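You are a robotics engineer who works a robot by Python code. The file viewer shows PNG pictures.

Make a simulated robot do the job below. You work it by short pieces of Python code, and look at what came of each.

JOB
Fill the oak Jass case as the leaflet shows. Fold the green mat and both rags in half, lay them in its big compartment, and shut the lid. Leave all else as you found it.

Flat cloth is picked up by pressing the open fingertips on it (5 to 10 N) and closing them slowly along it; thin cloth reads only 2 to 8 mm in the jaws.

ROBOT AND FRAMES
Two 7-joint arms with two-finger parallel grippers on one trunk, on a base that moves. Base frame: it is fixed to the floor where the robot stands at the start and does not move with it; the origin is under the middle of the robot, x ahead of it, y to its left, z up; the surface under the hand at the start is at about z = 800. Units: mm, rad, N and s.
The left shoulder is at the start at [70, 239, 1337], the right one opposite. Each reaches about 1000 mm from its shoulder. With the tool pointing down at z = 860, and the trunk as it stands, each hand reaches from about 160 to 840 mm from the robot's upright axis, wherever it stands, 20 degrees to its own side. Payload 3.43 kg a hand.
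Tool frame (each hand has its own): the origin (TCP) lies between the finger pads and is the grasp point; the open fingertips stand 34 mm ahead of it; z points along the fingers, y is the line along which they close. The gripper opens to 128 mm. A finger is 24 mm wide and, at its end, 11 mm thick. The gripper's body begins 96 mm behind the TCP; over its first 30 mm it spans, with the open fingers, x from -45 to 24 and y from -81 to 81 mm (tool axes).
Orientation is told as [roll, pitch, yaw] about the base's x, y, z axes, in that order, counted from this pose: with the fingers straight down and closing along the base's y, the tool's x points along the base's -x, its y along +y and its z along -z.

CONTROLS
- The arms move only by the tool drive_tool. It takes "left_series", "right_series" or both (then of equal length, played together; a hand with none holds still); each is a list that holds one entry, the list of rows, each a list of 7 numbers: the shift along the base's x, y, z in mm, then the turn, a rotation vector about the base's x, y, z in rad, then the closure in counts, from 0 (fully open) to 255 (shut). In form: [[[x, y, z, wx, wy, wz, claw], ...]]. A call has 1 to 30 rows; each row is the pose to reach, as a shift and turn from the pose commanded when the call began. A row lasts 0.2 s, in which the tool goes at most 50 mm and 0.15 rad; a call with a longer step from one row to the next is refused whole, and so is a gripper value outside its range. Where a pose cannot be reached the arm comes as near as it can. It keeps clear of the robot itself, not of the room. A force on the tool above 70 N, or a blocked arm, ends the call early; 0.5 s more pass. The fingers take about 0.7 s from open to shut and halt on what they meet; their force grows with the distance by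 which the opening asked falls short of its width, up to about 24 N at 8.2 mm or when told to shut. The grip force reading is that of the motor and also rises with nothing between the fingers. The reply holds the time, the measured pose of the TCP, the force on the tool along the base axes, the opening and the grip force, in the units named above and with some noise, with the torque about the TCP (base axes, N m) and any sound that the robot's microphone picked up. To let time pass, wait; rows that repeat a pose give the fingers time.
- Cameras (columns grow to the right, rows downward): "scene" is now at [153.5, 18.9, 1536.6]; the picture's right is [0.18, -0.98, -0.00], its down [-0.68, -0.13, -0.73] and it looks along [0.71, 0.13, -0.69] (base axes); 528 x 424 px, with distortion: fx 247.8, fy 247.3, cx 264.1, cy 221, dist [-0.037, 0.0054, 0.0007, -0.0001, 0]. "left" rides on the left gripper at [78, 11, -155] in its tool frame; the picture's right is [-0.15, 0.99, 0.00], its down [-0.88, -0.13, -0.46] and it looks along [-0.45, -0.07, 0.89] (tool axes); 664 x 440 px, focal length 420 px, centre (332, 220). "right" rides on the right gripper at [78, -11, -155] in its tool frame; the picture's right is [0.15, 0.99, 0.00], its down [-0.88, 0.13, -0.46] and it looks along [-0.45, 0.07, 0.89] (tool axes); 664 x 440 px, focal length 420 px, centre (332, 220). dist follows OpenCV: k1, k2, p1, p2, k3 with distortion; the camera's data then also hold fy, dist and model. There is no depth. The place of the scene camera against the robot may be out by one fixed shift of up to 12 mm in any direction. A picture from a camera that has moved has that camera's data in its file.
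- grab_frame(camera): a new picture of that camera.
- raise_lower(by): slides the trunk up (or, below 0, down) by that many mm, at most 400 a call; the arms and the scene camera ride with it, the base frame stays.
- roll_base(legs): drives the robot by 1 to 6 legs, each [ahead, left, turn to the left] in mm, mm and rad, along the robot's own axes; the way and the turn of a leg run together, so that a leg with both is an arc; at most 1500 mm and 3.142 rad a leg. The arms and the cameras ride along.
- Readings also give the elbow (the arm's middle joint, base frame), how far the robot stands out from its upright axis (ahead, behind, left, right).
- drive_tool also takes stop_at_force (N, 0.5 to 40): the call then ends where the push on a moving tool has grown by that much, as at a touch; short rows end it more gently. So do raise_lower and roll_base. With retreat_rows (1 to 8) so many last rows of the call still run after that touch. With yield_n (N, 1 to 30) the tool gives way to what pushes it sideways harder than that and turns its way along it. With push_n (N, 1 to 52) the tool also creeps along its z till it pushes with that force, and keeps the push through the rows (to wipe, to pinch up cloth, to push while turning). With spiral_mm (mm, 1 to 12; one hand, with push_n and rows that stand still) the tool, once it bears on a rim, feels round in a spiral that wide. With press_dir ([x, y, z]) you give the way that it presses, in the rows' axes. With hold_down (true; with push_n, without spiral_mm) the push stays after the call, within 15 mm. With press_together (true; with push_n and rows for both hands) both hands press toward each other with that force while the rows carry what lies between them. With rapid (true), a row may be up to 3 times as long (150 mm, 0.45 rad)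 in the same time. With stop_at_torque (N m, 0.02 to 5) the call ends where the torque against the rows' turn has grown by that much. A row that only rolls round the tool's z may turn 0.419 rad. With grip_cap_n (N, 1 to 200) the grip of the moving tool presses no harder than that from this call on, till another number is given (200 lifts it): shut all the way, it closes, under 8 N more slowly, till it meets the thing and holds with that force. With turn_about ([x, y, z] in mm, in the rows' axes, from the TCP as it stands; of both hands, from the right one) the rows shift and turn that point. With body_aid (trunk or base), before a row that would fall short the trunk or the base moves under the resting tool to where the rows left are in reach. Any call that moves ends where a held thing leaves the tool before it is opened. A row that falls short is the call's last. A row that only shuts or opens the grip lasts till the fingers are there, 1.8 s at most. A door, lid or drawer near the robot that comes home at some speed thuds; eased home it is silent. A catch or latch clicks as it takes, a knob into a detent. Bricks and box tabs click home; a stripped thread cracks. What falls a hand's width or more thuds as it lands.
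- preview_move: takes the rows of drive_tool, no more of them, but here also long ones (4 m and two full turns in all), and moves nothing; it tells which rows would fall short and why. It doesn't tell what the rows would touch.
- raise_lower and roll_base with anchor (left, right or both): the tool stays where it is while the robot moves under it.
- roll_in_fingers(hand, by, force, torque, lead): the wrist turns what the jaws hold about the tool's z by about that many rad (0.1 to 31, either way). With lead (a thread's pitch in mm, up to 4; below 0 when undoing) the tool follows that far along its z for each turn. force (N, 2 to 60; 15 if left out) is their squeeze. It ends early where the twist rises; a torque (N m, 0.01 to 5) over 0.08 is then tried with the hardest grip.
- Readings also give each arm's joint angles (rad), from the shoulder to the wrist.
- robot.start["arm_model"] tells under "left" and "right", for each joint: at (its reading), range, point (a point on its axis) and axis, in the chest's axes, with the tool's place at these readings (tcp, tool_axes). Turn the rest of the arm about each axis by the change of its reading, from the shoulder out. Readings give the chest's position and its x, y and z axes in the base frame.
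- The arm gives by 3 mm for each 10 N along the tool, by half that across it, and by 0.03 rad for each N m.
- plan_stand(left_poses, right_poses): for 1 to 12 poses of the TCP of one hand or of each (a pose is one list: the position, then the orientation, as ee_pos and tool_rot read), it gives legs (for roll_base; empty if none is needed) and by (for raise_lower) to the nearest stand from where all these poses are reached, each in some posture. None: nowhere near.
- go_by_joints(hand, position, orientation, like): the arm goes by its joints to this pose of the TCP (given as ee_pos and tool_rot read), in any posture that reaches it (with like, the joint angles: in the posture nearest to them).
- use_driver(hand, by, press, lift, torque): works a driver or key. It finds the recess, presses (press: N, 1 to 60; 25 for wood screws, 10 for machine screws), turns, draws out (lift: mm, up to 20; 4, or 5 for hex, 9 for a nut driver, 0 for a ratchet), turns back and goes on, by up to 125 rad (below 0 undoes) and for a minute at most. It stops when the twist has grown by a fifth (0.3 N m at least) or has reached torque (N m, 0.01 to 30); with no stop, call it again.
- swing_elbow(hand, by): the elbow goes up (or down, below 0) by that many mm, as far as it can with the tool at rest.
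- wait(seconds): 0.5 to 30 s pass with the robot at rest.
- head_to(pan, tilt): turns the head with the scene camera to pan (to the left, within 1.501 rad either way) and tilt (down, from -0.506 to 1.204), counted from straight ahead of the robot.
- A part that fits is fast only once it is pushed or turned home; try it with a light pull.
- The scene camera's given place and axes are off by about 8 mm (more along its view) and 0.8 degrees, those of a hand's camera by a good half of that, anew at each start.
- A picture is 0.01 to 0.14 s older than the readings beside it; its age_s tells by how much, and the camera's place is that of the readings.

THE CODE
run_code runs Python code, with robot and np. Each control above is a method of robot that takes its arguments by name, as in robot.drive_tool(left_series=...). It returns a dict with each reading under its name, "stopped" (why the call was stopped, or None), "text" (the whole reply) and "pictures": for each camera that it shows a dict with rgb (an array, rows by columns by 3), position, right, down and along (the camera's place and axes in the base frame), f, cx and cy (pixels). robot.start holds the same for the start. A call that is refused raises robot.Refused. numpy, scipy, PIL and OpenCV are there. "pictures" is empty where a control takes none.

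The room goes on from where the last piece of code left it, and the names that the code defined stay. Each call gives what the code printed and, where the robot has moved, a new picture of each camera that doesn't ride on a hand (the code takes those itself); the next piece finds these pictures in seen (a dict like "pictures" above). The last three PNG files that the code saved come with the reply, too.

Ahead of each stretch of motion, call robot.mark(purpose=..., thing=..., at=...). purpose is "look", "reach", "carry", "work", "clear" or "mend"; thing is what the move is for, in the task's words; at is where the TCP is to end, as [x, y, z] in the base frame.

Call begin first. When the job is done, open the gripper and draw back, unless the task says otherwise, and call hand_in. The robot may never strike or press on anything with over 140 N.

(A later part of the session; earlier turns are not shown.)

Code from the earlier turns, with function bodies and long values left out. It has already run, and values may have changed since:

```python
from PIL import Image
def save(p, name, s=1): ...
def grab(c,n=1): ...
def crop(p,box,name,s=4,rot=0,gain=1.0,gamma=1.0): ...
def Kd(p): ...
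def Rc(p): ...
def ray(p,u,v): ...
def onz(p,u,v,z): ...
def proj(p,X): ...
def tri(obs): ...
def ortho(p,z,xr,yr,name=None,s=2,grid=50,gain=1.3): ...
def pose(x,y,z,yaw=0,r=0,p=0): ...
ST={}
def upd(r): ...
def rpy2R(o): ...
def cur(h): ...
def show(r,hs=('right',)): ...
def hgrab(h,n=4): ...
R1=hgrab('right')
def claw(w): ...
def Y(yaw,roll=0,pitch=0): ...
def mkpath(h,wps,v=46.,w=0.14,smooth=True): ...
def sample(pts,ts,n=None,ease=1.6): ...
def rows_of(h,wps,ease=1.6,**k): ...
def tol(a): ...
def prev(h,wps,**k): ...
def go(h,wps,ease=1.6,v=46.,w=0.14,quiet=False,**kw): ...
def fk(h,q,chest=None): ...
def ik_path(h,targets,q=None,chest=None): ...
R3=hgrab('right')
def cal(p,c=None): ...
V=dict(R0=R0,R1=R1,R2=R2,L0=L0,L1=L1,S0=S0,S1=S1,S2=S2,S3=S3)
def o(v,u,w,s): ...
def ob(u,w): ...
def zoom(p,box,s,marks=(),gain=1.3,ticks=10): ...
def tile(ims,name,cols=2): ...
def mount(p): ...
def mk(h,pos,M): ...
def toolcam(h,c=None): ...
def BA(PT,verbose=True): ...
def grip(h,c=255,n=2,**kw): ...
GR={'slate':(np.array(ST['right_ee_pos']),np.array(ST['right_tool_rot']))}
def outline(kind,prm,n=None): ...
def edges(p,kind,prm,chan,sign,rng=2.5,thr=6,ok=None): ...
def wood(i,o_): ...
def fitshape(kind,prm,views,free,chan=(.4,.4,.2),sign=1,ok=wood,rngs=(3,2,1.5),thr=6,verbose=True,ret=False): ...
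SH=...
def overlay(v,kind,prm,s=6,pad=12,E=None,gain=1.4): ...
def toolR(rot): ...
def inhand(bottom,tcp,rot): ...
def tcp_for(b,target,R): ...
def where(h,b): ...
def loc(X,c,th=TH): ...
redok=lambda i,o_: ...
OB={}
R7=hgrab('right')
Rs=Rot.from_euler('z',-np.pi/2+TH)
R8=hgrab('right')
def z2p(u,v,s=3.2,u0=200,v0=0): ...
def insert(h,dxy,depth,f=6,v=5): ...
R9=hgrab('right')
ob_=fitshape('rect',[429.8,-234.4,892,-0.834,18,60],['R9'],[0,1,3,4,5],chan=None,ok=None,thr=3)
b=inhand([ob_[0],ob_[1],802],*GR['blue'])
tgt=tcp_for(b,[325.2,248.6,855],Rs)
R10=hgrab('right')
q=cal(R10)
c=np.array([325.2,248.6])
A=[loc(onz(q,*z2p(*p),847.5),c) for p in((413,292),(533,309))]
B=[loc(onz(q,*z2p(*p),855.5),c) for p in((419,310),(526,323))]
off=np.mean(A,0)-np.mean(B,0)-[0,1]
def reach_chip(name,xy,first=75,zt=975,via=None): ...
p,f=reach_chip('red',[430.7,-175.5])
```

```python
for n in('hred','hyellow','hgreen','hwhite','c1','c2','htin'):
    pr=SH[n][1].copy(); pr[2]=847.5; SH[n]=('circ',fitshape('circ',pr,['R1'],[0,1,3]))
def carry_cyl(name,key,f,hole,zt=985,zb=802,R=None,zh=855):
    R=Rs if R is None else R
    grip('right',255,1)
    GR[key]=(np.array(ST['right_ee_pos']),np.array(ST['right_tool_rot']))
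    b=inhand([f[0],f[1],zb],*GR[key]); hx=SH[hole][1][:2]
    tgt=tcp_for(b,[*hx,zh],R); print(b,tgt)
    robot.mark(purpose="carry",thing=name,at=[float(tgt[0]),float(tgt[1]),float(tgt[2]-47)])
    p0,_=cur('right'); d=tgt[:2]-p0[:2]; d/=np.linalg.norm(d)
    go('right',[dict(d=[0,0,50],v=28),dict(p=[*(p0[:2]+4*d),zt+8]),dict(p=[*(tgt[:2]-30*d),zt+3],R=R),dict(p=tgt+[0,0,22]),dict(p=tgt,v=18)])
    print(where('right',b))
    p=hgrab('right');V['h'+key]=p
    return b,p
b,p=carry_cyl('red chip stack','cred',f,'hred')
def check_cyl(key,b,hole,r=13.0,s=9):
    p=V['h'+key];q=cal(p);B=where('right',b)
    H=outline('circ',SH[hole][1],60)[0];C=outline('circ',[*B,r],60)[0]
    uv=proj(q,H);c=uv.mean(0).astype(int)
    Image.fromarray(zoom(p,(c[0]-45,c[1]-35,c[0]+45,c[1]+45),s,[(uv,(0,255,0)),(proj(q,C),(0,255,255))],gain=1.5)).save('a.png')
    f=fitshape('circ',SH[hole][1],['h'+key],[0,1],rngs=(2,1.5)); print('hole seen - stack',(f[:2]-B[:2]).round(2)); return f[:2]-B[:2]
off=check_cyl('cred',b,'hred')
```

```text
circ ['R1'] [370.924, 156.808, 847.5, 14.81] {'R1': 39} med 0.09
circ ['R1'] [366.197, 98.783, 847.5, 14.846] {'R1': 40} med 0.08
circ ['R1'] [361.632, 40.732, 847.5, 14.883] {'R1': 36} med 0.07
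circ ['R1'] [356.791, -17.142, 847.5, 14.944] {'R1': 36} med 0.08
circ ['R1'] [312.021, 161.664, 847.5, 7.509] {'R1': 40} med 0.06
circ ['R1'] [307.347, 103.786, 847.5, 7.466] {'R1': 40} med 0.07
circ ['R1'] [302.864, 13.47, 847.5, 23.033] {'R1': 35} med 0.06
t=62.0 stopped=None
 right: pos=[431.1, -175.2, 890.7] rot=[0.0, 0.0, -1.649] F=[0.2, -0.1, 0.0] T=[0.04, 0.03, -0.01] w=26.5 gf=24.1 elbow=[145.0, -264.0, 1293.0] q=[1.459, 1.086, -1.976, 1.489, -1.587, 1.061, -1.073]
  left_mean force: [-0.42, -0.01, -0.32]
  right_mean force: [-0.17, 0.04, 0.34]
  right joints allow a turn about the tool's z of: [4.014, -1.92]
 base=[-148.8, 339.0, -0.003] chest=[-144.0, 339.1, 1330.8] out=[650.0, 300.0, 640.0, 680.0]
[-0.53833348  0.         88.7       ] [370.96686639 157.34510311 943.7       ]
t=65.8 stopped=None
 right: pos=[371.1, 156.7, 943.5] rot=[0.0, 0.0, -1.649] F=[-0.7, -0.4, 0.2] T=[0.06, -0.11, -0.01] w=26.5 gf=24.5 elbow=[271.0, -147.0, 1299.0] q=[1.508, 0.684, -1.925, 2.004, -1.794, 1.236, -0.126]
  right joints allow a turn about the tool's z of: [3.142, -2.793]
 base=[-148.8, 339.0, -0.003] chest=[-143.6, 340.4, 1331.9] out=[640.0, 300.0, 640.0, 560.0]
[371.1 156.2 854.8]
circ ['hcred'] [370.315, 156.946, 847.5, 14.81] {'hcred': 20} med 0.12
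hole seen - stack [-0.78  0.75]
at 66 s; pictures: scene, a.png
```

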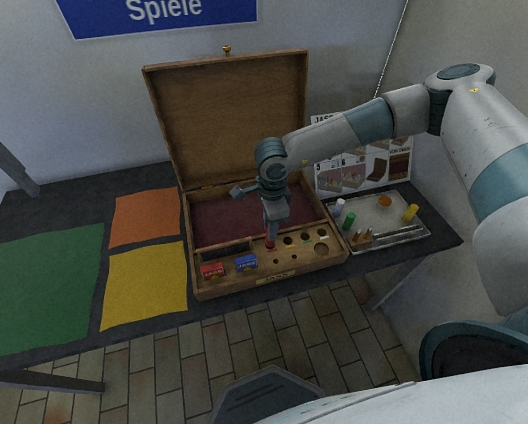

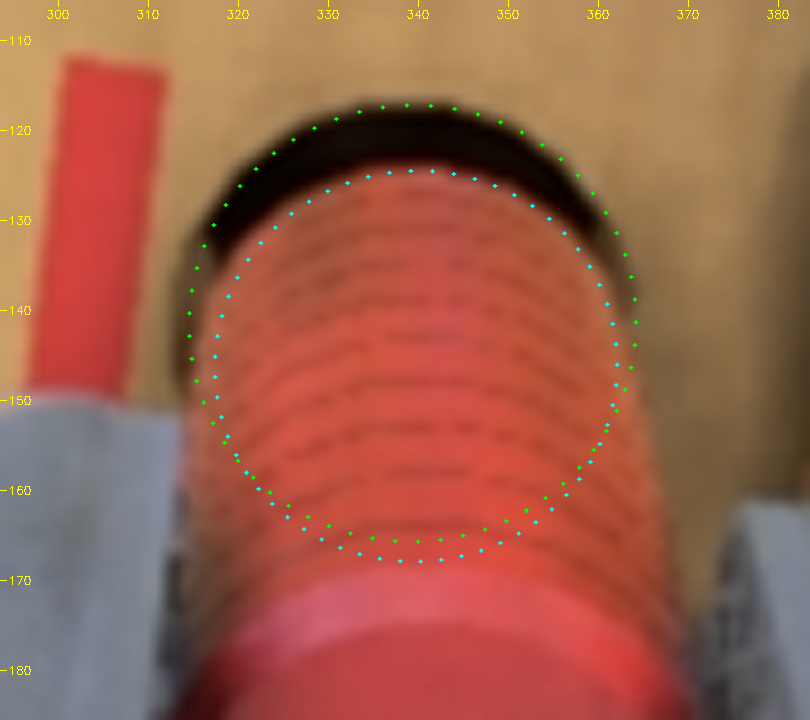

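```python
insert('right',[-0.4,0.6],55); print(where('right',b))
```

```text
t=68.8 stopped=stopped in row 12 (right hand): the force on the tool changed by as much as was asked; the commanded pose now lies on the row's line, as far along as the tool got
 right: pos=[370.5, 157.2, 896.3] rot=[-0.002, 0.0, -1.649] F=[-0.3, 0.0, -0.2] T=[0.03, -0.05, 0.01] w=26.5 gf=23.9 elbow=[271.0, -140.0, 1268.0] q=[1.424, 0.663, -1.943, 1.948, -1.869, 1.19, -0.127]
  right joints allow a turn about the tool's z of: [3.316, -2.967]
  stopped in row 12 (right hand): the force on the tool changed by as much as was asked; the commanded pose now lies on the row's line, as far along as the tool got
 base=[-148.8, 339.0, -0.003] chest=[-143.4, 340.4, 1331.8] out=[640.0, 300.0, 640.0, 560.0]
[370.3 156.7 807.6]
at 69 s; pictures: scene
```

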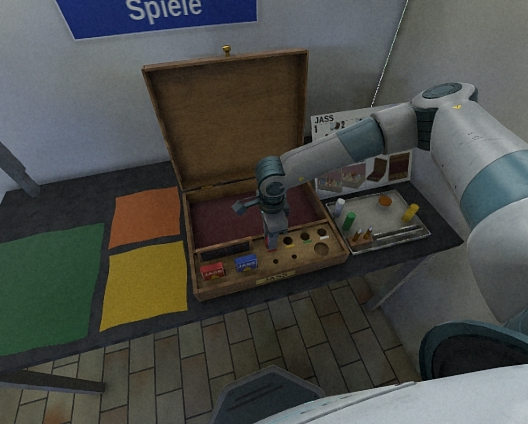

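```python
robot.mark(purpose="clear",thing="red chip stack",at=[370,157,896])
grip('right',claw(42),1)
fy=fitshape('circ',[322.3,-348.5,875.8,13.8],['R2','R3'],[0,1],chan=None,ok=None,thr=4)
p,f=reach_chip('yellow',fy[:2],first=45,zt=960)
tile([overlay('cyellow','circ',f,4,70)],'b.png',1)
if np.linalg.norm(f[:2]-np.array(ST['right_ee_pos'][:2]))<3:
    b,p=carry_cyl('yellow chip stack','cyellow',f,'hyellow')
    off=check_cyl('cyellow',b,'hyellow')
```

```text
t=69.3 stopped=None
 right: pos=[370.6, 157.9, 896.4] rot=[-0.002, 0.0, -1.649] F=[0.1, 0.2, 0.2] T=[-0.02, 0.03, 0.01] w=41.7 gf=0.1 elbow=[272.0, -139.0, 1268.0] q=[1.424, 0.661, -1.943, 1.946, -1.868, 1.19, -0.127]
  left_mean force: [-0.08, 0.13, -0.41]
  right_mean force: [-0.13, 0.0, -0.07]
  right joints allow a turn about the tool's z of: [3.316, -2.967]
 base=[-148.8, 339.0, -0.003] chest=[-143.6, 340.5, 1331.9] out=[640.0, 300.0, 640.0, 560.0]
circ ['R2', 'R3'] [322.227, -348.407, 875.8, 13.8] {'R2': 35, 'R3': 36} med 0.2
t=73.9 stopped=None
 right: pos=[322.4, -348.6, 890.3] rot=[0.0, 0.0, -1.649] F=[-0.3, -0.6, 0.0] T=[0.12, -0.05, 0.0] w=45.6 gf=0.2 elbow=[32.0, -314.0, 1306.0] q=[1.468, 1.372, -2.037, 1.388, -1.478, 1.007, -1.497]
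  right joints allow a turn about the tool's z of: [4.363, -1.396]
 base=[-148.8, 339.0, -0.003] chest=[-144.7, 338.5, 1331.4] out=[630.0, 300.0, 640.0, 750.0]
circ ['cyellow'] [321.977, -349.435, 875.8, 13.885] {'cyellow': 36} med 0.24
t=75.0 stopped=None
 right: pos=[322.2, -348.4, 890.6] rot=[-0.002, 0.002, -1.649] F=[0.2, 0.0, 0.4] T=[0.02, 0.02, -0.01] w=26.5 gf=23.9 elbow=[32.0, -314.0, 1306.0] q=[1.468, 1.372, -2.035, 1.388, -1.478, 1.009, -1.499]
  left_mean force: [-0.32, -0.02, -0.1]
  right_mean force: [-0.32, -0.48, -0.02]
  right joints allow a turn about the tool's z of: [4.363, -1.396]
 base=[-148.8, 339.0, -0.003] chest=[-144.6, 338.5, 1331.4] out=[640.0, 300.0, 640.0, 750.0]
[-1.22642836  0.         88.59782996] [366.29487707 100.00502325 943.59782996]
t=79.4 stopped=None
 right: pos=[366.0, 100.2, 944.3] rot=[0.005, 0.002, -1.649] F=[-0.1, -0.3, -0.3] T=[0.07, -0.01, -0.02] w=26.5 gf=23.5 elbow=[234.0, -192.0, 1298.0] q=[1.497, 0.82, -1.915, 2.037, -1.812, 1.239, -0.227]
  right joints allow a turn about the tool's z of: [3.316, -2.793]
 base=[-148.8, 339.0, -0.003] chest=[-143.8, 340.1, 1331.9] out=[630.0, 300.0, 640.0, 610.0]
[366.4  99.1 855.7]
circ ['hcyellow'] [365.926, 98.971, 847.5, 14.846] {'hcyellow': 20} med 0.21
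hole seen - stack [-0.47 -0.13]
at 79 s; pictures: scene, b.png, a.png
```

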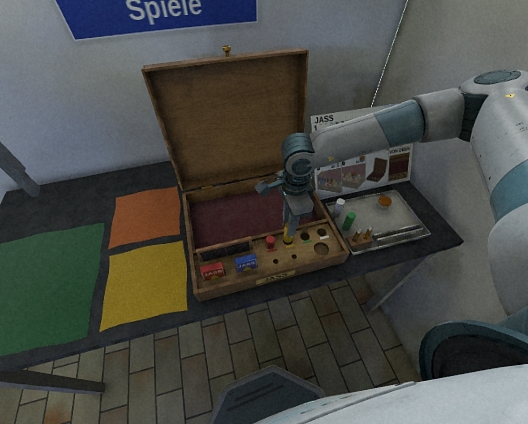

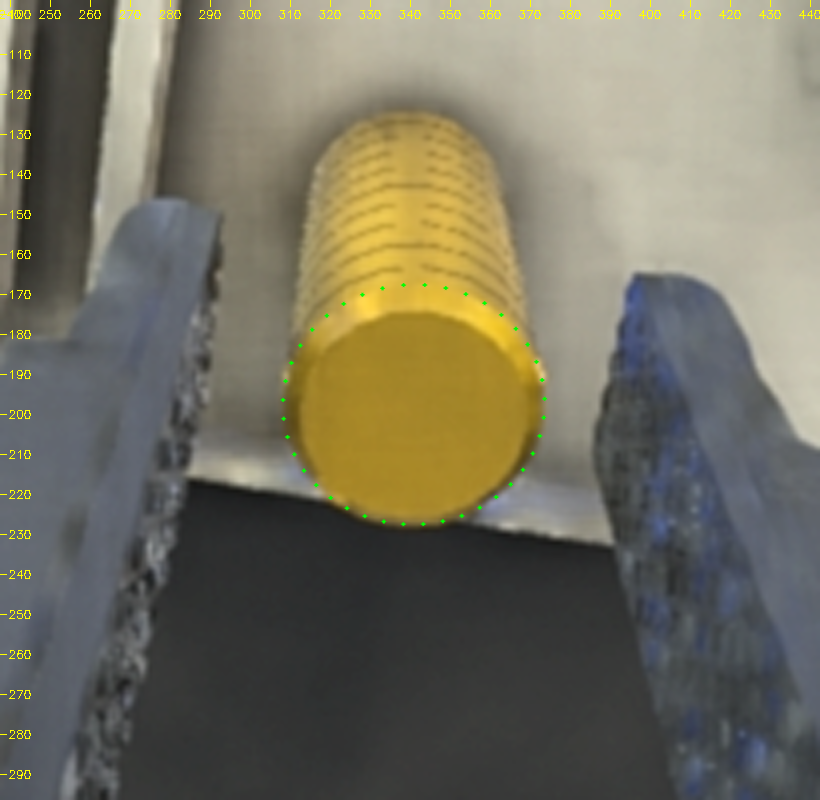

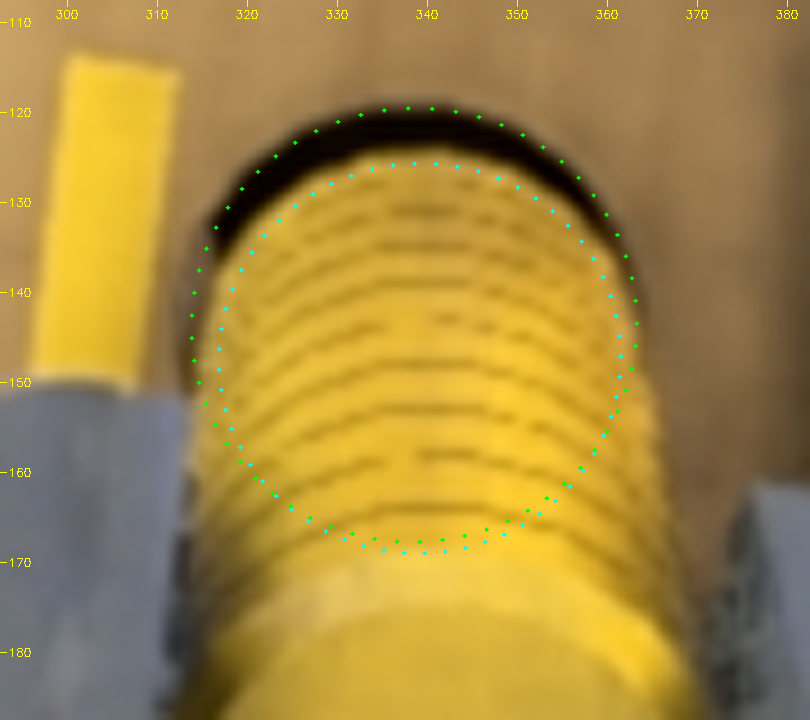

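```python
insert('right',[-0.2,-0.5],56); B=where('right',b); print(B)
if B[2]<810:
    robot.mark(purpose="clear",thing="yellow chip stack",at=ST['right_ee_pos'])
    grip('right',claw(42),1)
    p,f=reach_chip('green',[367.4,-127.5],first=45,zt=955)
    if np.linalg.norm(f[:2]-np.array(ST['right_ee_pos'][:2]))<3:
        b,p=carry_cyl('green chip stack','cgreen',f,'hgreen',zt=970)
        off=check_cyl('cgreen',b,'hgreen')
```

```text
t=82.3 stopped=stopped in row 12 (right hand): the force on the tool changed by as much as was asked; the commanded pose now lies on the row's line, as far along as the tool got
 right: pos=[366.1, 99.0, 896.7] rot=[0.003, 0.002, -1.649] F=[-0.6, -0.1, 0.7] T=[0.06, -0.06, -0.02] w=26.5 gf=23.6 elbow=[237.0, -185.0, 1273.0] q=[1.422, 0.796, -1.948, 1.976, -1.881, 1.173, -0.229]
  right joints allow a turn about the tool's z of: [3.316, -2.793]
  stopped in row 12 (right hand): the force on the tool changed by as much as was asked; the commanded pose now lies on the row's line, as far along as the tool got
 base=[-148.8, 339.0, -0.003] chest=[-143.5, 340.0, 1332.0] out=[640.0, 300.0, 640.0, 600.0]
[366.3  97.9 808.1]
t=82.9 stopped=None
 right: pos=[366.2, 99.5, 896.7] rot=[0.003, 0.002, -1.649] F=[0.1, -0.6, 0.0] T=[0.11, 0.02, -0.01] w=41.7 gf=0.0 elbow=[237.0, -184.0, 1273.0] q=[1.422, 0.794, -1.946, 1.974, -1.881, 1.175, -0.229]
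  left_mean force: [-0.21, -0.12, -0.32]
  right_mean force: [-0.19, -0.44, 0.09]
  right joints allow a turn about the tool's z of: [3.316, -2.793]
 base=[-148.8, 339.0, -0.003] chest=[-143.7, 340.1, 1332.1] out=[640.0, 300.0, 640.0, 600.0]
t=86.1 stopped=None
 right: pos=[367.7, -127.2, 890.8] rot=[0.0, -0.002, -1.66] F=[-0.5, 0.2, 0.1] T=[-0.01, -0.08, -0.02] w=45.6 gf=0.0 elbow=[114.0, -282.0, 1296.0] q=[1.449, 1.168, -1.984, 1.778, -1.749, 1.068, -0.813]
  right joints allow a turn about the tool's z of: [3.84, -2.094]
 base=[-148.8, 338.9, -0.003] chest=[-144.3, 339.2, 1332.4] out=[640.0, 300.0, 640.0, 700.0]
circ ['cgreen'] [367.003, -127.678, 875.8, 13.823] {'cgreen': 39} med 0.1
t=86.7 stopped=None
 right: pos=[367.7, -127.3, 890.7] rot=[0.0, -0.002, -1.66] F=[-0.4, 0.1, 0.0] T=[-0.03, -0.07, -0.02] w=26.5 gf=24.2 elbow=[114.0, -282.0, 1296.0] q=[1.449, 1.166, -1.984, 1.777, -1.747, 1.068, -0.815]
  left_mean force: [-0.05, -0.02, -0.2]
  right_mean force: [-0.41, 0.16, 0.07]
  right joints allow a turn about the tool's z of: [3.84, -2.094]
 base=[-148.8, 339.0, -0.003] chest=[-144.3, 339.2, 1332.4] out=[630.0, 300.0, 640.0, 700.0]
[-0.26072719  0.         88.70069886] [361.65283441  40.99181616 943.70069886]
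t=89.1 stopped=None
 right: pos=[361.1, 41.5, 944.1] rot=[0.002, 0.0, -1.651] F=[0.2, -0.2, -0.3] T=[0.04, 0.03, 0.0] w=26.5 gf=24.3 elbow=[195.0, -229.0, 1306.0] q=[1.515, 0.946, -1.941, 2.035, -1.801, 1.215, -0.353]
  right joints allow a turn about the tool's z of: [3.316, -2.618]
 base=[-148.8, 338.9, -0.003] chest=[-144.0, 339.6, 1332.5] out=[630.0, 300.0, 640.0, 650.0]
[361.3  41.2 855.4]
circ ['hcgreen'] [361.159, 41.279, 847.5, 14.883] {'hcgreen': 18} med 0.17
hole seen - stack [-0.14  0.08]
at 89 s; pictures: scene, a.png
```

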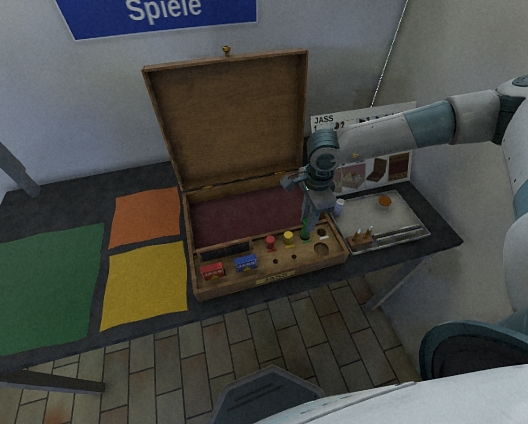

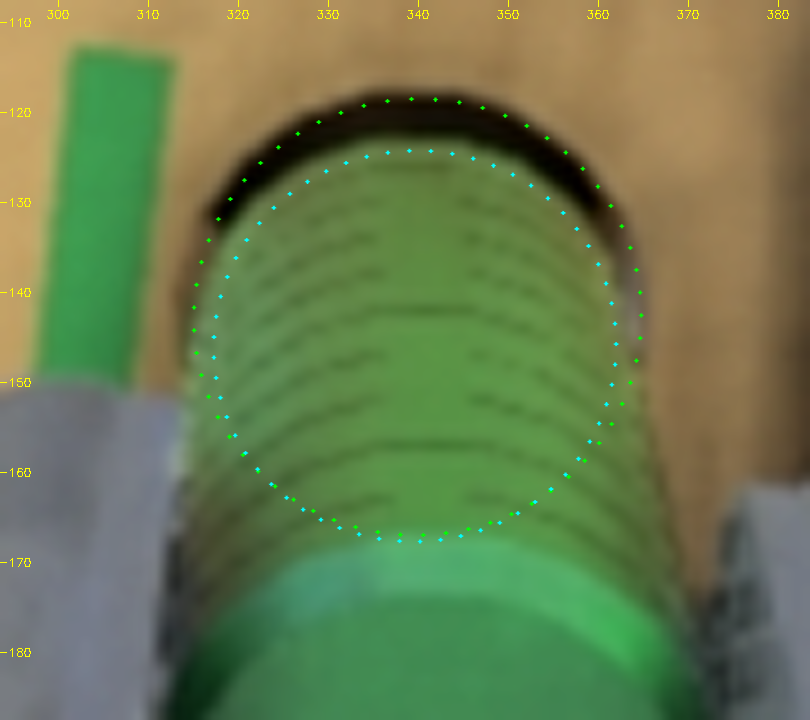

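```python
insert('right',[0.2,-0.2],56); B=where('right',b); print(B)
if B[2]<810:
    robot.mark(purpose="clear",thing="green chip stack",at=ST['right_ee_pos'])
    grip('right',claw(42),1)
    p,f=reach_chip('white',[431.3,-126.3],first=45,zt=955)
    if np.linalg.norm(f[:2]-np.array(ST['right_ee_pos'][:2]))<3:
        b,p=carry_cyl('white chip stack','cwhite',f,'hwhite',zt=970)
        off=check_cyl('cwhite',b,'hwhite')
```

```text
t=92.1 stopped=stopped in row 12 (right hand): the force on the tool changed by as much as was asked; the commanded pose now lies on the row's line, as far along as the tool got
 right: pos=[361.9, 41.6, 896.7] rot=[0.002, 0.0, -1.651] F=[-0.4, -0.3, -0.1] T=[0.04, -0.08, 0.0] w=26.5 gf=24.0 elbow=[201.0, -221.0, 1279.0] q=[1.424, 0.916, -1.951, 1.974, -1.873, 1.155, -0.351]
  right joints allow a turn about the tool's z of: [3.491, -2.618]
  stopped in row 12 (right hand): the force on the tool changed by as much as was asked; the commanded pose now lies on the row's line, as far along as the tool got
 base=[-148.8, 339.0, -0.003] chest=[-143.8, 339.7, 1332.4] out=[640.0, 300.0, 640.0, 640.0]
[362.1  41.3 808. ]
t=92.6 stopped=None
 right: pos=[361.6, 41.0, 896.8] rot=[0.0, 0.0, -1.651] F=[-0.6, -0.2, 0.3] T=[0.06, -0.11, -0.02] w=41.7 gf=0.0 elbow=[200.0, -222.0, 1279.0] q=[1.424, 0.918, -1.951, 1.972, -1.871, 1.155, -0.354]
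  left_mean force: [-0.23, 0.07, -0.12]
  right_mean force: [-0.59, -0.21, -0.08]
  right joints allow a turn about the tool's z of: [3.491, -2.618]
 base=[-148.8, 339.0, -0.003] chest=[-143.9, 339.8, 1332.5] out=[630.0, 300.0, 640.0, 640.0]
t=95.0 stopped=None
 right: pos=[431.0, -126.6, 890.1] rot=[-0.002, -0.002, -1.642] F=[-0.2, 0.9, 0.4] T=[-0.14, -0.02, -0.01] w=44.9 gf=0.0 elbow=[158.0, -255.0, 1288.0] q=[1.438, 1.045, -1.944, 1.573, -1.649, 1.084, -0.941]
  right joints allow a turn about the tool's z of: [3.84, -1.92]
 base=[-148.8, 339.0, -0.003] chest=[-144.1, 339.2, 1331.5] out=[650.0, 300.0, 640.0, 670.0]
circ ['cwhite'] [431.326, -126.102, 875.8, 13.54] {'cwhite': 28} med 0.44
t=95.7 stopped=None
 right: pos=[431.5, -126.6, 890.6] rot=[-0.002, -0.002, -1.642] F=[-0.2, 0.4, 1.1] T=[-0.04, -0.02, -0.01] w=26.5 gf=23.6 elbow=[159.0, -255.0, 1288.0] q=[1.44, 1.045, -1.943, 1.569, -1.646, 1.086, -0.942]
  left_mean force: [-0.32, 0.25, -0.23]
  right_mean force: [-0.06, 0.55, 0.64]
  right joints allow a turn about the tool's z of: [3.84, -1.92]
 base=[-148.8, 339.0, -0.003] chest=[-144.0, 339.3, 1331.5] out=[650.0, 300.0, 640.0, 670.0]
[ 0.66149251  0.         88.59909428] [356.73833632 -17.80136395 943.59909428]
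t=97.9 stopped=None
 right: pos=[356.5, -17.9, 943.8] rot=[0.002, -0.002, -1.651] F=[-0.7, 0.4, -0.4] T=[-0.06, -0.12, -0.02] w=26.5 gf=24.1 elbow=[153.0, -260.0, 1308.0] q=[1.515, 1.068, -1.939, 2.011, -1.787, 1.206, -0.501]
  right joints allow a turn about the tool's z of: [3.491, -2.443]
 base=[-148.8, 338.9, -0.003] chest=[-144.1, 339.3, 1332.4] out=[630.0, 300.0, 640.0, 680.0]
[356.7 -17.4 855.2]
circ ['hcwhite'] [356.312, -16.788, 847.5, 14.944] {'hcwhite': 21} med 0.11
hole seen - stack [-0.39  0.61]
at 98 s; pictures: scene, a.png
```

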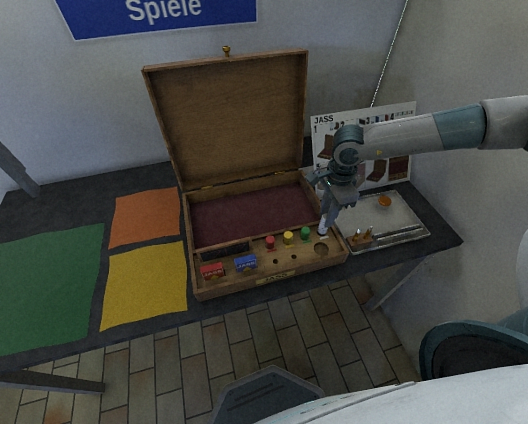

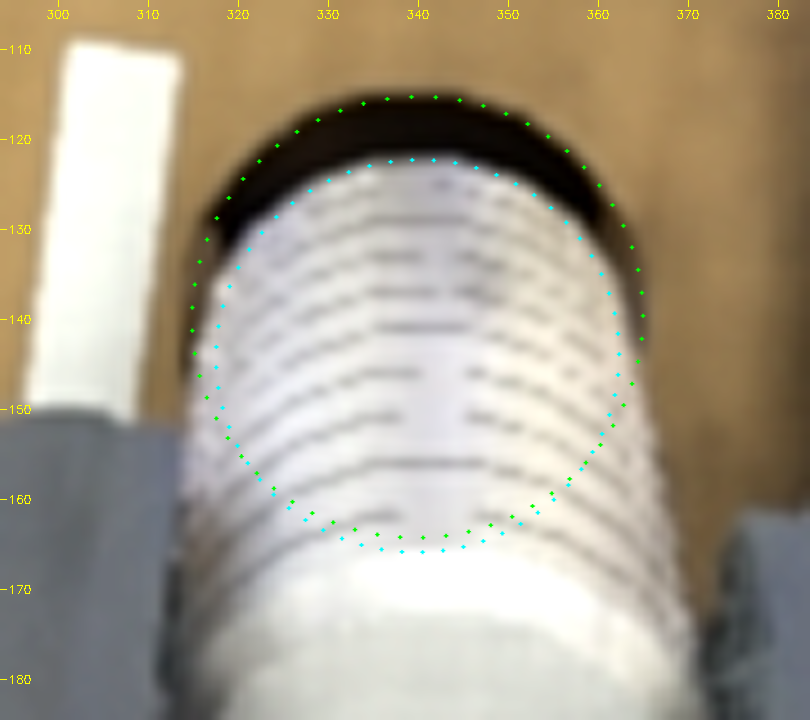

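```python
insert('right',[-0.2,0.5],56); B=where('right',b); print(B)
tile([zoom(R7,(155,15,265,105),7,gain=1.5),zoom(R3,(290,45,350,135),7,gain=1.5),zoom(R9,(0,110,110,260),4.5,gain=1.5),zoom(V['cgreen'],(120,60,280,260),3.5,gain=1.5)],'a.png')
```

```text
t=100.9 stopped=stopped in row 12 (right hand): the force on the tool changed by as much as was asked; the commanded pose now lies on the row's line, as far along as the tool got
 right: pos=[356.8, -17.2, 896.7] rot=[0.0, 0.0, -1.651] F=[-0.9, -0.3, 0.8] T=[0.04, -0.12, 0.0] w=26.5 gf=23.9 elbow=[161.0, -252.1, 1285.0] q=[1.422, 1.035, -1.95, 1.951, -1.854, 1.136, -0.496]
  right joints allow a turn about the tool's z of: [3.491, -2.443]
  stopped in row 12 (right hand): the force on the tool changed by as much as was asked; the commanded pose now lies on the row's line, as far along as the tool got
 base=[-148.8, 339.0, -0.003] chest=[-143.9, 339.5, 1332.4] out=[640.0, 300.0, 640.0, 670.0]
[356.9 -16.5 808.1]
at 101 s; pictures: scene, a.png
```

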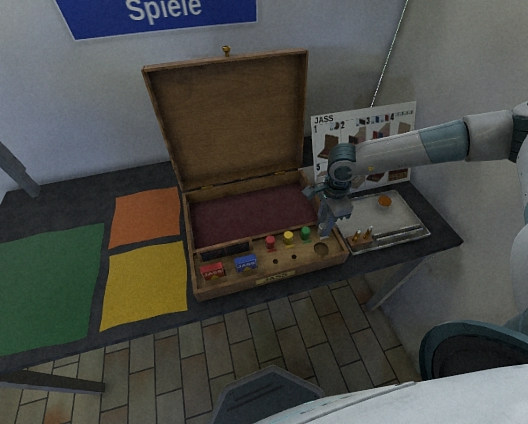

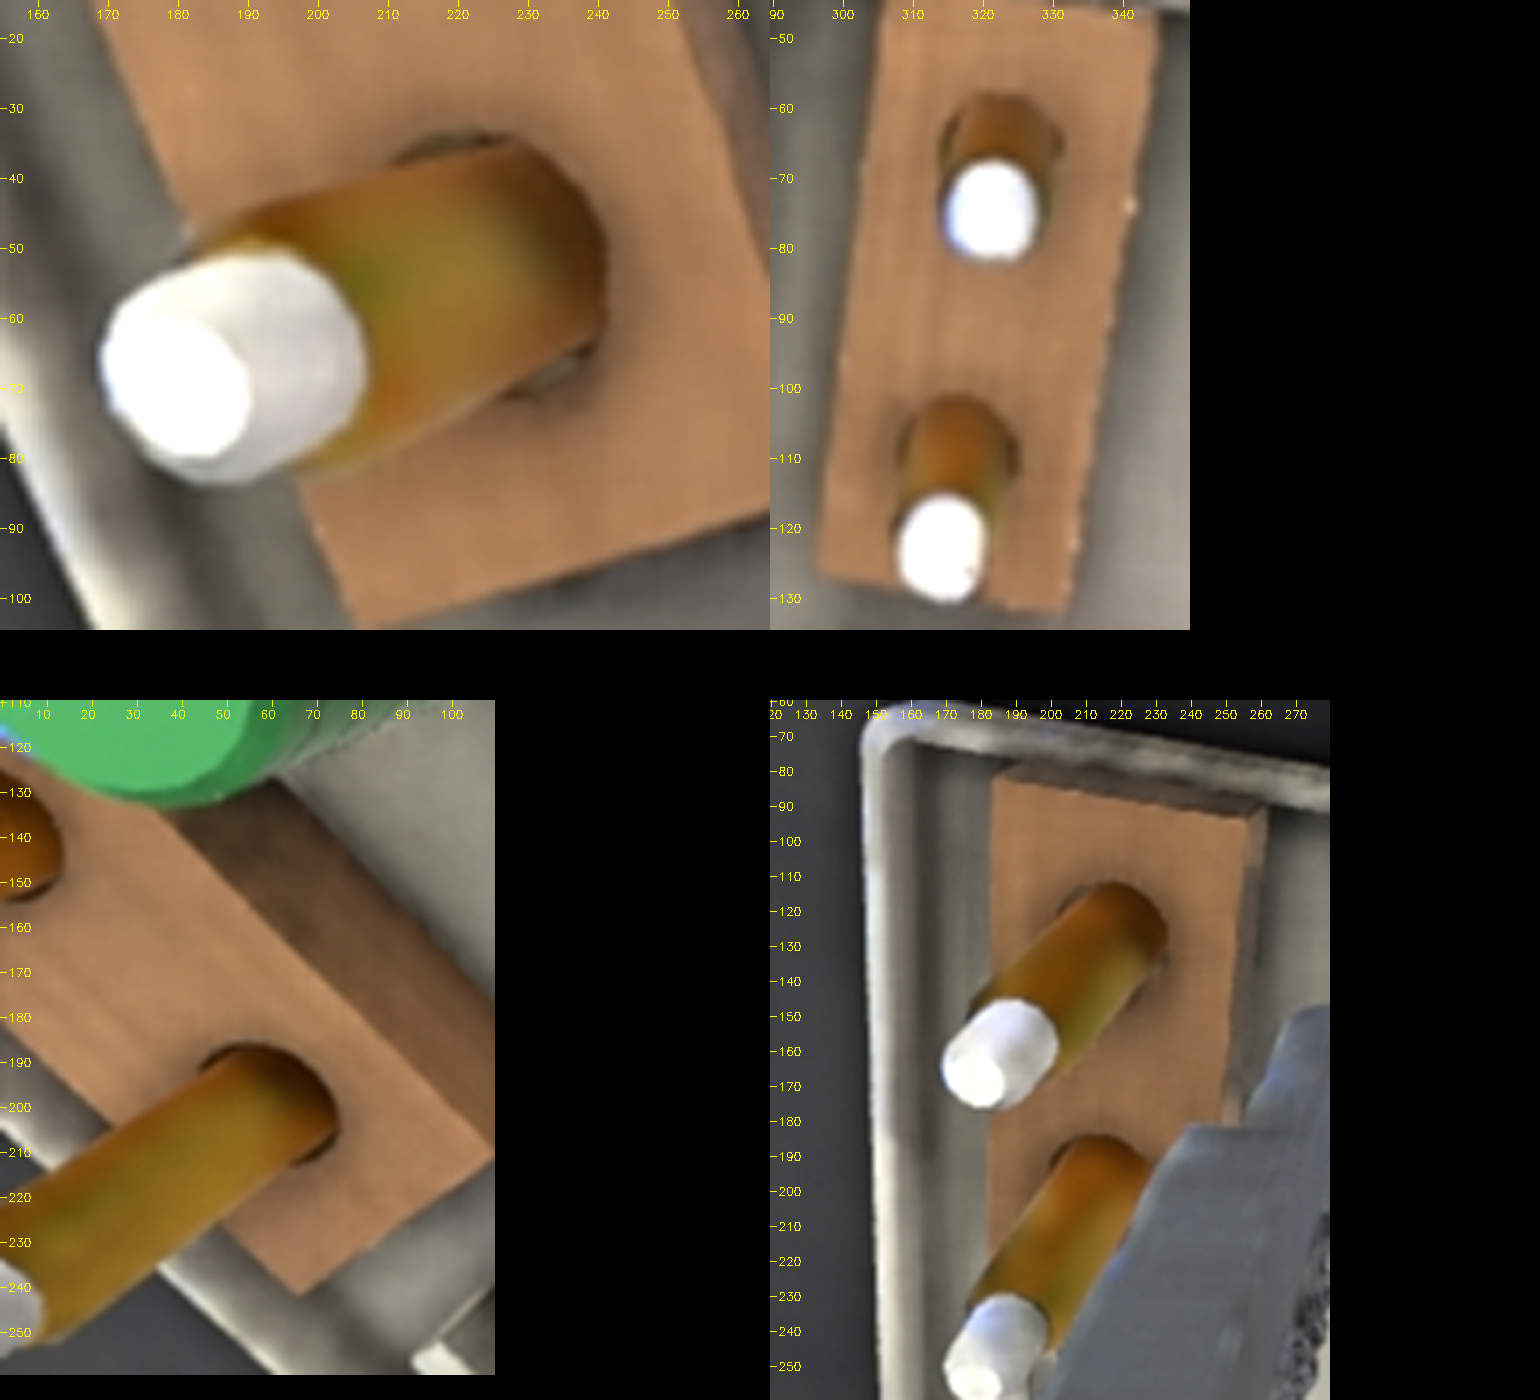

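```python
Q={k:cal(V[k]) for k in('R1','R3','R7','R9','cgreen')}
print('tip2',tri([(Q['R7'],180,69.5),(Q['cgreen'],178.5,254),(Q['R3'],314,125.5)]))
print('tip1',tri([(Q['cgreen'],179,169),(Q['R3'],321.3,77),(Q['R1'],176.5,8)]))
print('hole2',tri([(Q['R7'],224.3,52.5),(Q['R9'],59,199.5),(Q['R3'],316.5,109.5)]))
print('hole1',tri([(Q['cgreen'],216.5,127),(Q['R3'],322.5,66.3)]))
print('stand corner',tri([(Q['R7'],206,104.5),(Q['R9'],66,242),(Q['R3'],296.5,126.5)]))
for z in(870,874,878): print(z,onz(Q['R7'],191.5,65.5,z).round(1),onz(Q['cgreen'],188.5,158,z).round(1))
```

```text
tip2 (array([ 299.3, -154. ,  886.4]), [[0.9, -0.5], [-0.2, 0.7], [-0.3, -0.3]])
tip1 (array([ 304.2, -114.3,  888.1]), [[0.1, -0.2], [0.2, -0.2], [-0.2, -0.2]])
hole2 (array([ 299.4, -154.1,  824.9]), [[0.1, -0.4], [0.0, 0.0], [-0.1, 0.1]])
hole1 (array([ 303.7, -113.5,  828.4]), [[-0.2, -0.2], [0.1, 0.1]])
stand corner (array([ 279.9, -171.8,  825.2]), [[1.0, 0.1], [-0.6, -0.2], [-0.3, 0.1]])
870 [ 297.5 -154.1  870. ] [ 302.1 -116.2  870. ]
874 [ 298.9 -154.2  874. ] [ 303.5 -114.7  874. ]
878 [ 300.3 -154.3  878. ] [ 304.8 -113.3  878. ]
at 101 s; pictures: none, as the robot has not moved
```

```python
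robot.mark(purpose="clear",thing="white chip stack",at=ST['right_ee_pos'])
grip('right',claw(42),1)
def reach_chalk(key,xy,first=45,zt=955):
    robot.mark(purpose="reach",thing="chalk",at=[xy[0],xy[1],883])
    p0,_=cur('right'); xy=np.array(xy); d=xy-p0[:2]; d/=np.linalg.norm(d)
    go('right',[dict(d=[0,0,first],v=35),dict(p=[*(p0[:2]+30*d),zt]),dict(p=[*(xy-25*d),zt],R=Rs,c=claw(30)),dict(p=[*xy,938]),dict(p=[*xy,883],v=25)])
    p=hgrab('right');V[key]=p
    f=fitshape('circ',[*xy,887,3.7],[key],[0,1,3],chan=None,ok=None,thr=2)
    uv=np.r_[proj(cal(p),outline('circ',f,20)[0]),proj(cal(p),outline('circ',[*xy,875,6.5],30)[0]),proj(cal(p),outline('circ',[*xy,826,7.5],30)[0])]
    Image.fromarray(zoom(p,(295,130,395,250),6,[(uv,(0,255,0))],gain=1.1)).save('b.png')
    return p,f
p,f=reach_chalk('k1',[303.9,-114.1])
```

```text
t=101.4 stopped=None
 right: pos=[356.9, -17.1, 896.7] rot=[0.0, 0.0, -1.651] F=[-0.3, -0.2, 0.5] T=[0.03, -0.05, 0.01] w=41.7 gf=0.1 elbow=[162.0, -252.1, 1285.0] q=[1.422, 1.035, -1.95, 1.95, -1.852, 1.136, -0.497]
  left_mean force: [0.03, -0.19, -0.2]
  right_mean force: [-0.52, -0.3, 0.29]
  right joints allow a turn about the tool's z of: [3.491, -2.443]
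 base=[-148.8, 339.0, -0.003] chest=[-144.0, 339.6, 1332.4] out=[640.0, 300.0, 640.0, 670.0]
t=103.5 stopped=None
 right: pos=[303.4, -114.5, 882.9] rot=[0.002, 0.0, -1.653] F=[-0.2, -0.8, 0.4] T=[0.16, -0.03, 0.01] w=29.6 gf=0.1 elbow=[75.0, -299.0, 1294.0] q=[1.415, 1.264, -2.005, 1.97, -1.874, 1.058, -0.689]
  right joints allow a turn about the tool's z of: [3.665, -2.269]
 base=[-148.8, 339.0, -0.003] chest=[-144.7, 339.1, 1331.3] out=[630.0, 300.0, 640.0, 720.0]
circ ['k1'] [303.854, -114.43, 887.0, 3.284] {'k1': 32} med 0.18
at 103 s; pictures: scene, b.png
```

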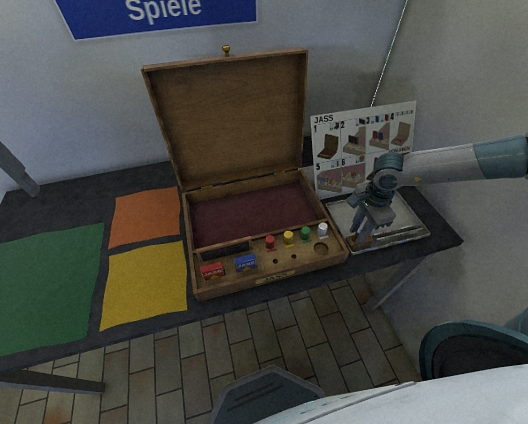

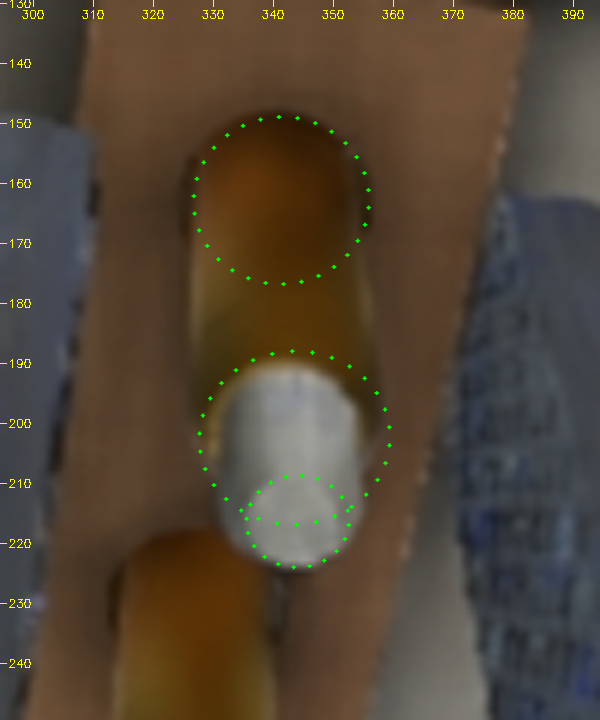

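```python
b,p=carry_cyl('chalk','k1',[303.7,-114.2],'c1',zt=960)
off=check_cyl('k1',b,'c1',r=6,s=9)
```

```text
t=104.0 stopped=None
 right: pos=[303.4, -114.5, 882.8] rot=[0.0, 0.0, -1.653] F=[0.2, -0.5, 0.3] T=[0.1, 0.05, 0.0] w=12.9 gf=23.5 elbow=[75.0, -299.0, 1294.0] q=[1.415, 1.262, -2.005, 1.97, -1.873, 1.058, -0.691]
  left_mean force: [-0.18, -0.07, -0.14]
  right_mean force: [0.04, -0.6, 0.46]
  right joints allow a turn about the tool's z of: [3.665, -2.269]
 base=[-148.8, 339.0, -0.003] chest=[-144.6, 339.2, 1331.3] out=[630.0, 300.0, 640.0, 720.0]
[ 0.32362029  0.         80.8       ] [311.99530377 161.34109345 935.8       ]
t=107.2 stopped=None
 right: pos=[312.0, 162.0, 936.1] rot=[0.0, 0.0, -1.653] F=[-0.2, -0.2, -0.1] T=[0.05, -0.03, 0.01] w=12.9 gf=23.6 elbow=[259.0, -158.0, 1275.0] q=[1.429, 0.717, -1.888, 2.173, -1.904, 1.299, 0.03]
  right joints allow a turn about the tool's z of: [3.142, -3.142]
 base=[-148.8, 339.0, -0.003] chest=[-143.8, 340.4, 1332.5] out=[630.0, 300.0, 640.0, 580.0]
[312.  162.3 855.3]
circ ['hk1'] [311.795, 161.626, 847.5, 7.509] {'hk1': 19} med 0.24
hole seen - stack [-0.2  -0.67]
at 107 s; pictures: scene, a.png
```

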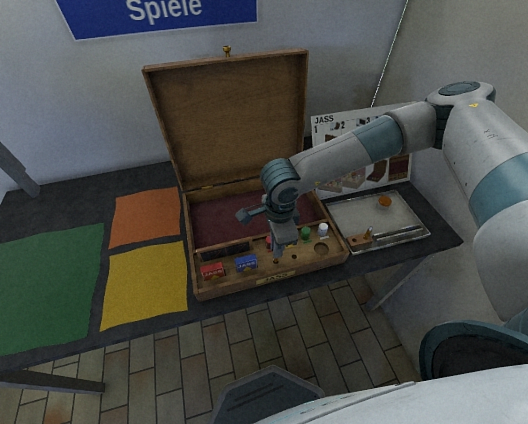

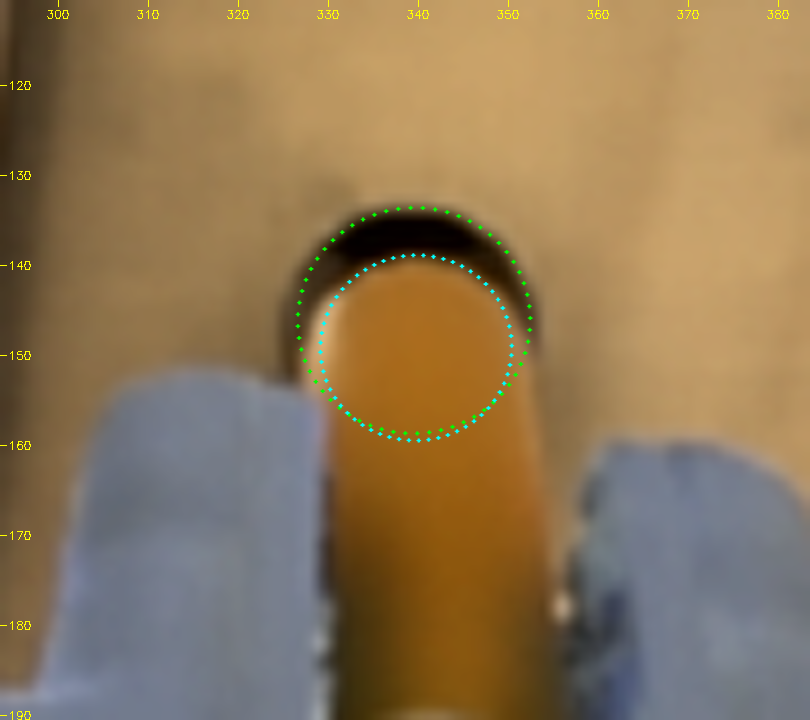

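```python
insert('right',[0,0.1],55,f=5); B=where('right',b); print(B)
if B[2]<811:
    robot.mark(purpose="clear",thing="chalk",at=ST['right_ee_pos'])
    grip('right',claw(24),1)
    p,f=reach_chalk('k2',[299.3,-154.1],first=55,zt=960)
```

```text
t=110.2 stopped=stopped in row 12 (right hand): the force on the tool changed by as much as was asked; the commanded pose now lies on the row's line, as far along as the tool got
 right: pos=[311.4, 161.1, 888.7] rot=[-0.002, 0.002, -1.653] F=[-0.2, 0.0, 0.6] T=[0.0, -0.04, 0.0] w=12.9 gf=23.3 elbow=[256.0, -153.0, 1243.0] q=[1.342, 0.703, -1.911, 2.11, -1.991, 1.255, 0.017]
  right joints allow a turn about the tool's z of: [3.142, -3.142]
  stopped in row 12 (right hand): the force on the tool changed by as much as was asked; the commanded pose now lies on the row's line, as far along as the tool got
 base=[-148.8, 339.0, -0.003] chest=[-143.4, 340.3, 1332.3] out=[640.0, 300.0, 640.0, 570.0]
[311.3 161.6 807.9]
t=110.8 stopped=None
 right: pos=[312.3, 161.3, 888.8] rot=[-0.002, 0.0, -1.653] F=[-0.3, 0.0, -0.7] T=[-0.01, -0.05, 0.0] w=23.8 gf=0.1 elbow=[257.0, -153.0, 1244.0] q=[1.342, 0.702, -1.909, 2.107, -1.99, 1.255, 0.014]
  left_mean force: [-0.21, -0.09, -0.51]
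  right_mean force: [-0.27, 0.11, -0.21]
  right joints allow a turn about the tool's z of: [3.142, -3.142]
 base=[-148.8, 339.0, -0.003] chest=[-143.7, 340.4, 1332.5] out=[640.0, 300.0, 640.0, 570.0]
t=114.7 stopped=None
 right: pos=[299.5, -154.2, 882.9] rot=[0.009, 0.004, -1.653] F=[-0.3, -0.3, 0.7] T=[0.08, -0.04, 0.02] w=29.6 gf=0.0 elbow=[49.0, -308.0, 1296.0] q=[1.381, 1.328, -1.963, 1.916, -1.843, 1.038, -0.815]
  right joints allow a turn about the tool's z of: [3.84, -2.094]
 base=[-148.8, 339.0, -0.003] chest=[-144.7, 339.0, 1333.0] out=[630.0, 300.0, 640.0, 720.0]
circ ['k2'] [299.136, -154.065, 887.0, 2.977] {'k2': 35} med 0.14
at 115 s; pictures: scene, b.png
```

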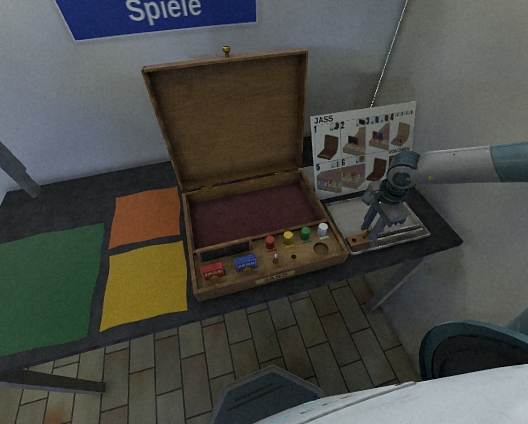

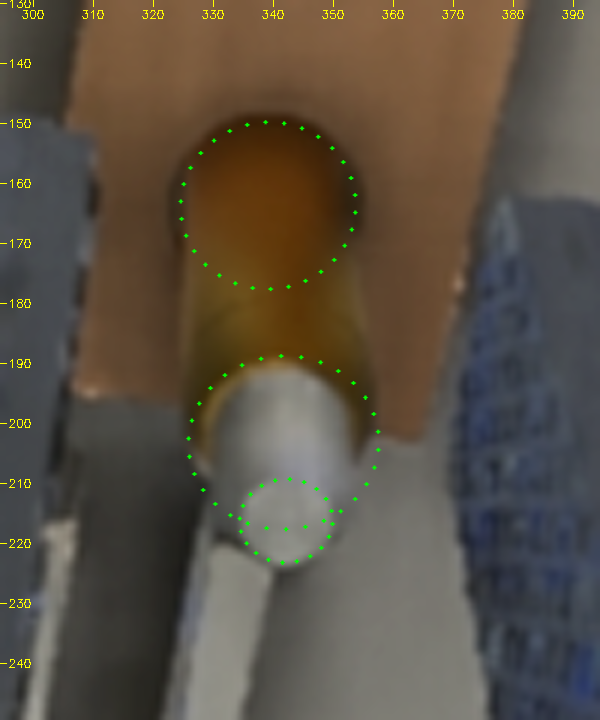

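```python
b,p=carry_cyl('chalk','k2',[299.2,-154.2],'c2',zt=960)
off=check_cyl('k2',b,'c2',r=6,s=9)
```

```text
t=115.3 stopped=None
 right: pos=[298.6, -154.0, 882.8] rot=[0.007, 0.004, -1.653] F=[-0.2, -0.2, 0.5] T=[0.05, -0.05, 0.01] w=12.9 gf=23.9 elbow=[48.0, -308.0, 1296.0] q=[1.379, 1.328, -1.963, 1.918, -1.843, 1.038, -0.815]
  left_mean force: [-0.31, -0.35, -0.59]
  right_mean force: [-0.29, -0.26, 0.48]
  right joints allow a turn about the tool's z of: [3.84, -2.094]
 base=[-148.8, 339.0, -0.003] chest=[-144.7, 339.0, 1333.0] out=[630.0, 300.0, 640.0, 720.0]
[-0.4732559   0.         80.80107455] [307.38519943 104.25739826 935.80107455]
t=118.6 stopped=None
 right: pos=[307.4, 104.0, 935.8] rot=[0.002, -0.003, -1.648] F=[0.1, 0.0, -0.3] T=[0.02, 0.02, -0.01] w=12.9 gf=24.1 elbow=[218.0, -205.0, 1279.0] q=[1.424, 0.864, -1.892, 2.197, -1.918, 1.286, -0.094]
  right joints allow a turn about the tool's z of: [3.142, -2.967]
 base=[-148.8, 339.0, -0.003] chest=[-144.0, 340.0, 1333.2] out=[630.0, 300.0, 640.0, 620.0]
[307.5 103.3 855. ]
circ ['hk2'] [306.957, 104.066, 847.5, 7.466] {'hk2': 20} med 0.23
hole seen - stack [-0.54  0.77]
at 119 s; pictures: scene, a.png
```

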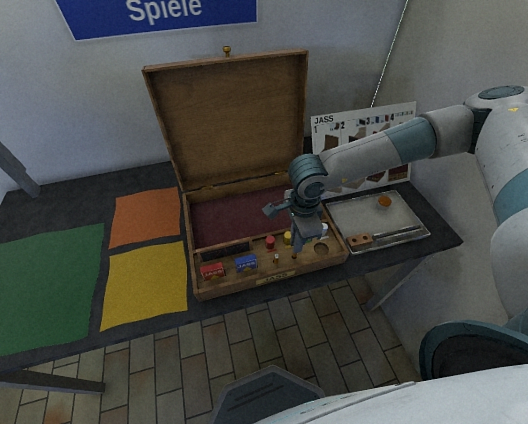

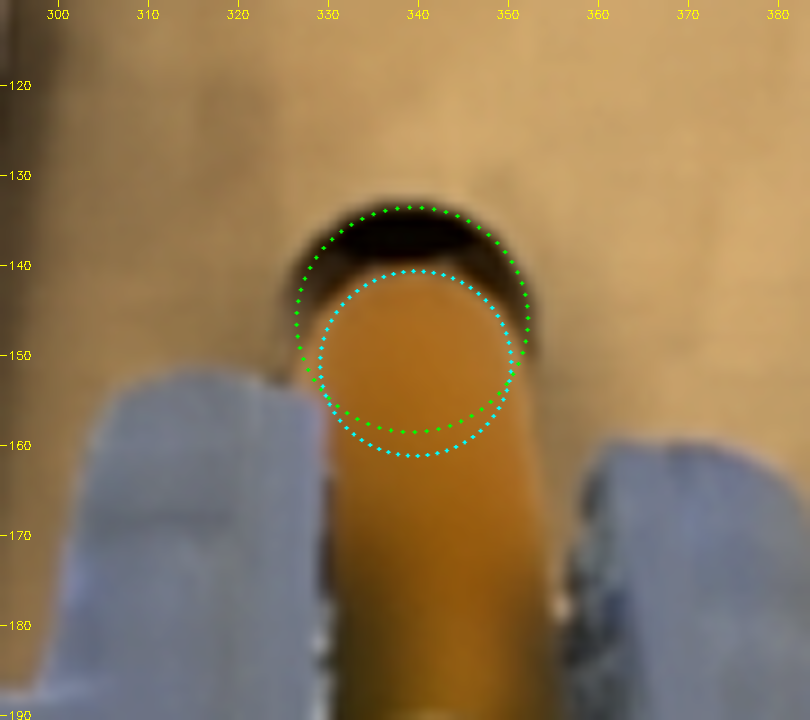

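```python
insert('right',[-0.2,0.4],55,f=5); B=where('right',b); print(B)
tv=['G1','R7','R4','R3','cred']
OB['ctin']=fitshape('circ',[405.5,-310,837.5,22],['G1','R7','R4','R3','R1'],[0,1,2,3],chan=None,ok=None,thr=4)
t=OB['ctin']
def ov2(v,circs,s=5,pad=20):
    p=V[v];uv=np.concatenate([proj(cal(p),outline('circ',c,30)[0]) for c in circs]);lo=np.maximum(uv.min(0).astype(int)-pad,0);hi=np.minimum(uv.max(0).astype(int)+pad,[664,440])
    return zoom(p,(lo[0],lo[1],hi[0],hi[1]),s,[(uv,(0,255,0))],gain=1.5)
h=SH['htin'][1]
tile([ov2('G1',[t,[t[0],t[1],802,22]],4),ov2('R7',[t,[t[0],t[1],802,22]],4),ov2('hcwhite',[h,[h[0],h[1],830,23]],4),ov2('hcyellow',[h,[h[0],h[1],830,23]],4)],'a.png')
```

```text
t=121.6 stopped=stopped in row 12 (right hand): the force on the tool changed by as much as was asked; the commanded pose now lies on the row's line, as far along as the tool got
 right: pos=[307.2, 103.9, 888.8] rot=[0.0, -0.002, -1.648] F=[-0.4, -0.6, -0.2] T=[0.15, -0.06, 0.0] w=12.9 gf=24.0 elbow=[220.0, -198.0, 1254.0] q=[1.349, 0.84, -1.929, 2.135, -2.002, 1.225, -0.094]
  right joints allow a turn about the tool's z of: [3.316, -3.142]
  stopped in row 12 (right hand): the force on the tool changed by as much as was asked; the commanded pose now lies on the row's line, as far along as the tool got
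 base=[-148.8, 339.0, -0.003] chest=[-143.8, 340.0, 1332.6] out=[640.0, 300.0, 640.0, 620.0]
[307.2 103.3 808. ]
circ ['G1', 'R7', 'R4', 'R3', 'R1'] [405.965, -310.847, 837.072, 22.372] {'G1': 33, 'R7': 38, 'R4': 39, 'R3': 38, 'R1': 38} med 0.4
at 122 s; pictures: scene, a.png
```

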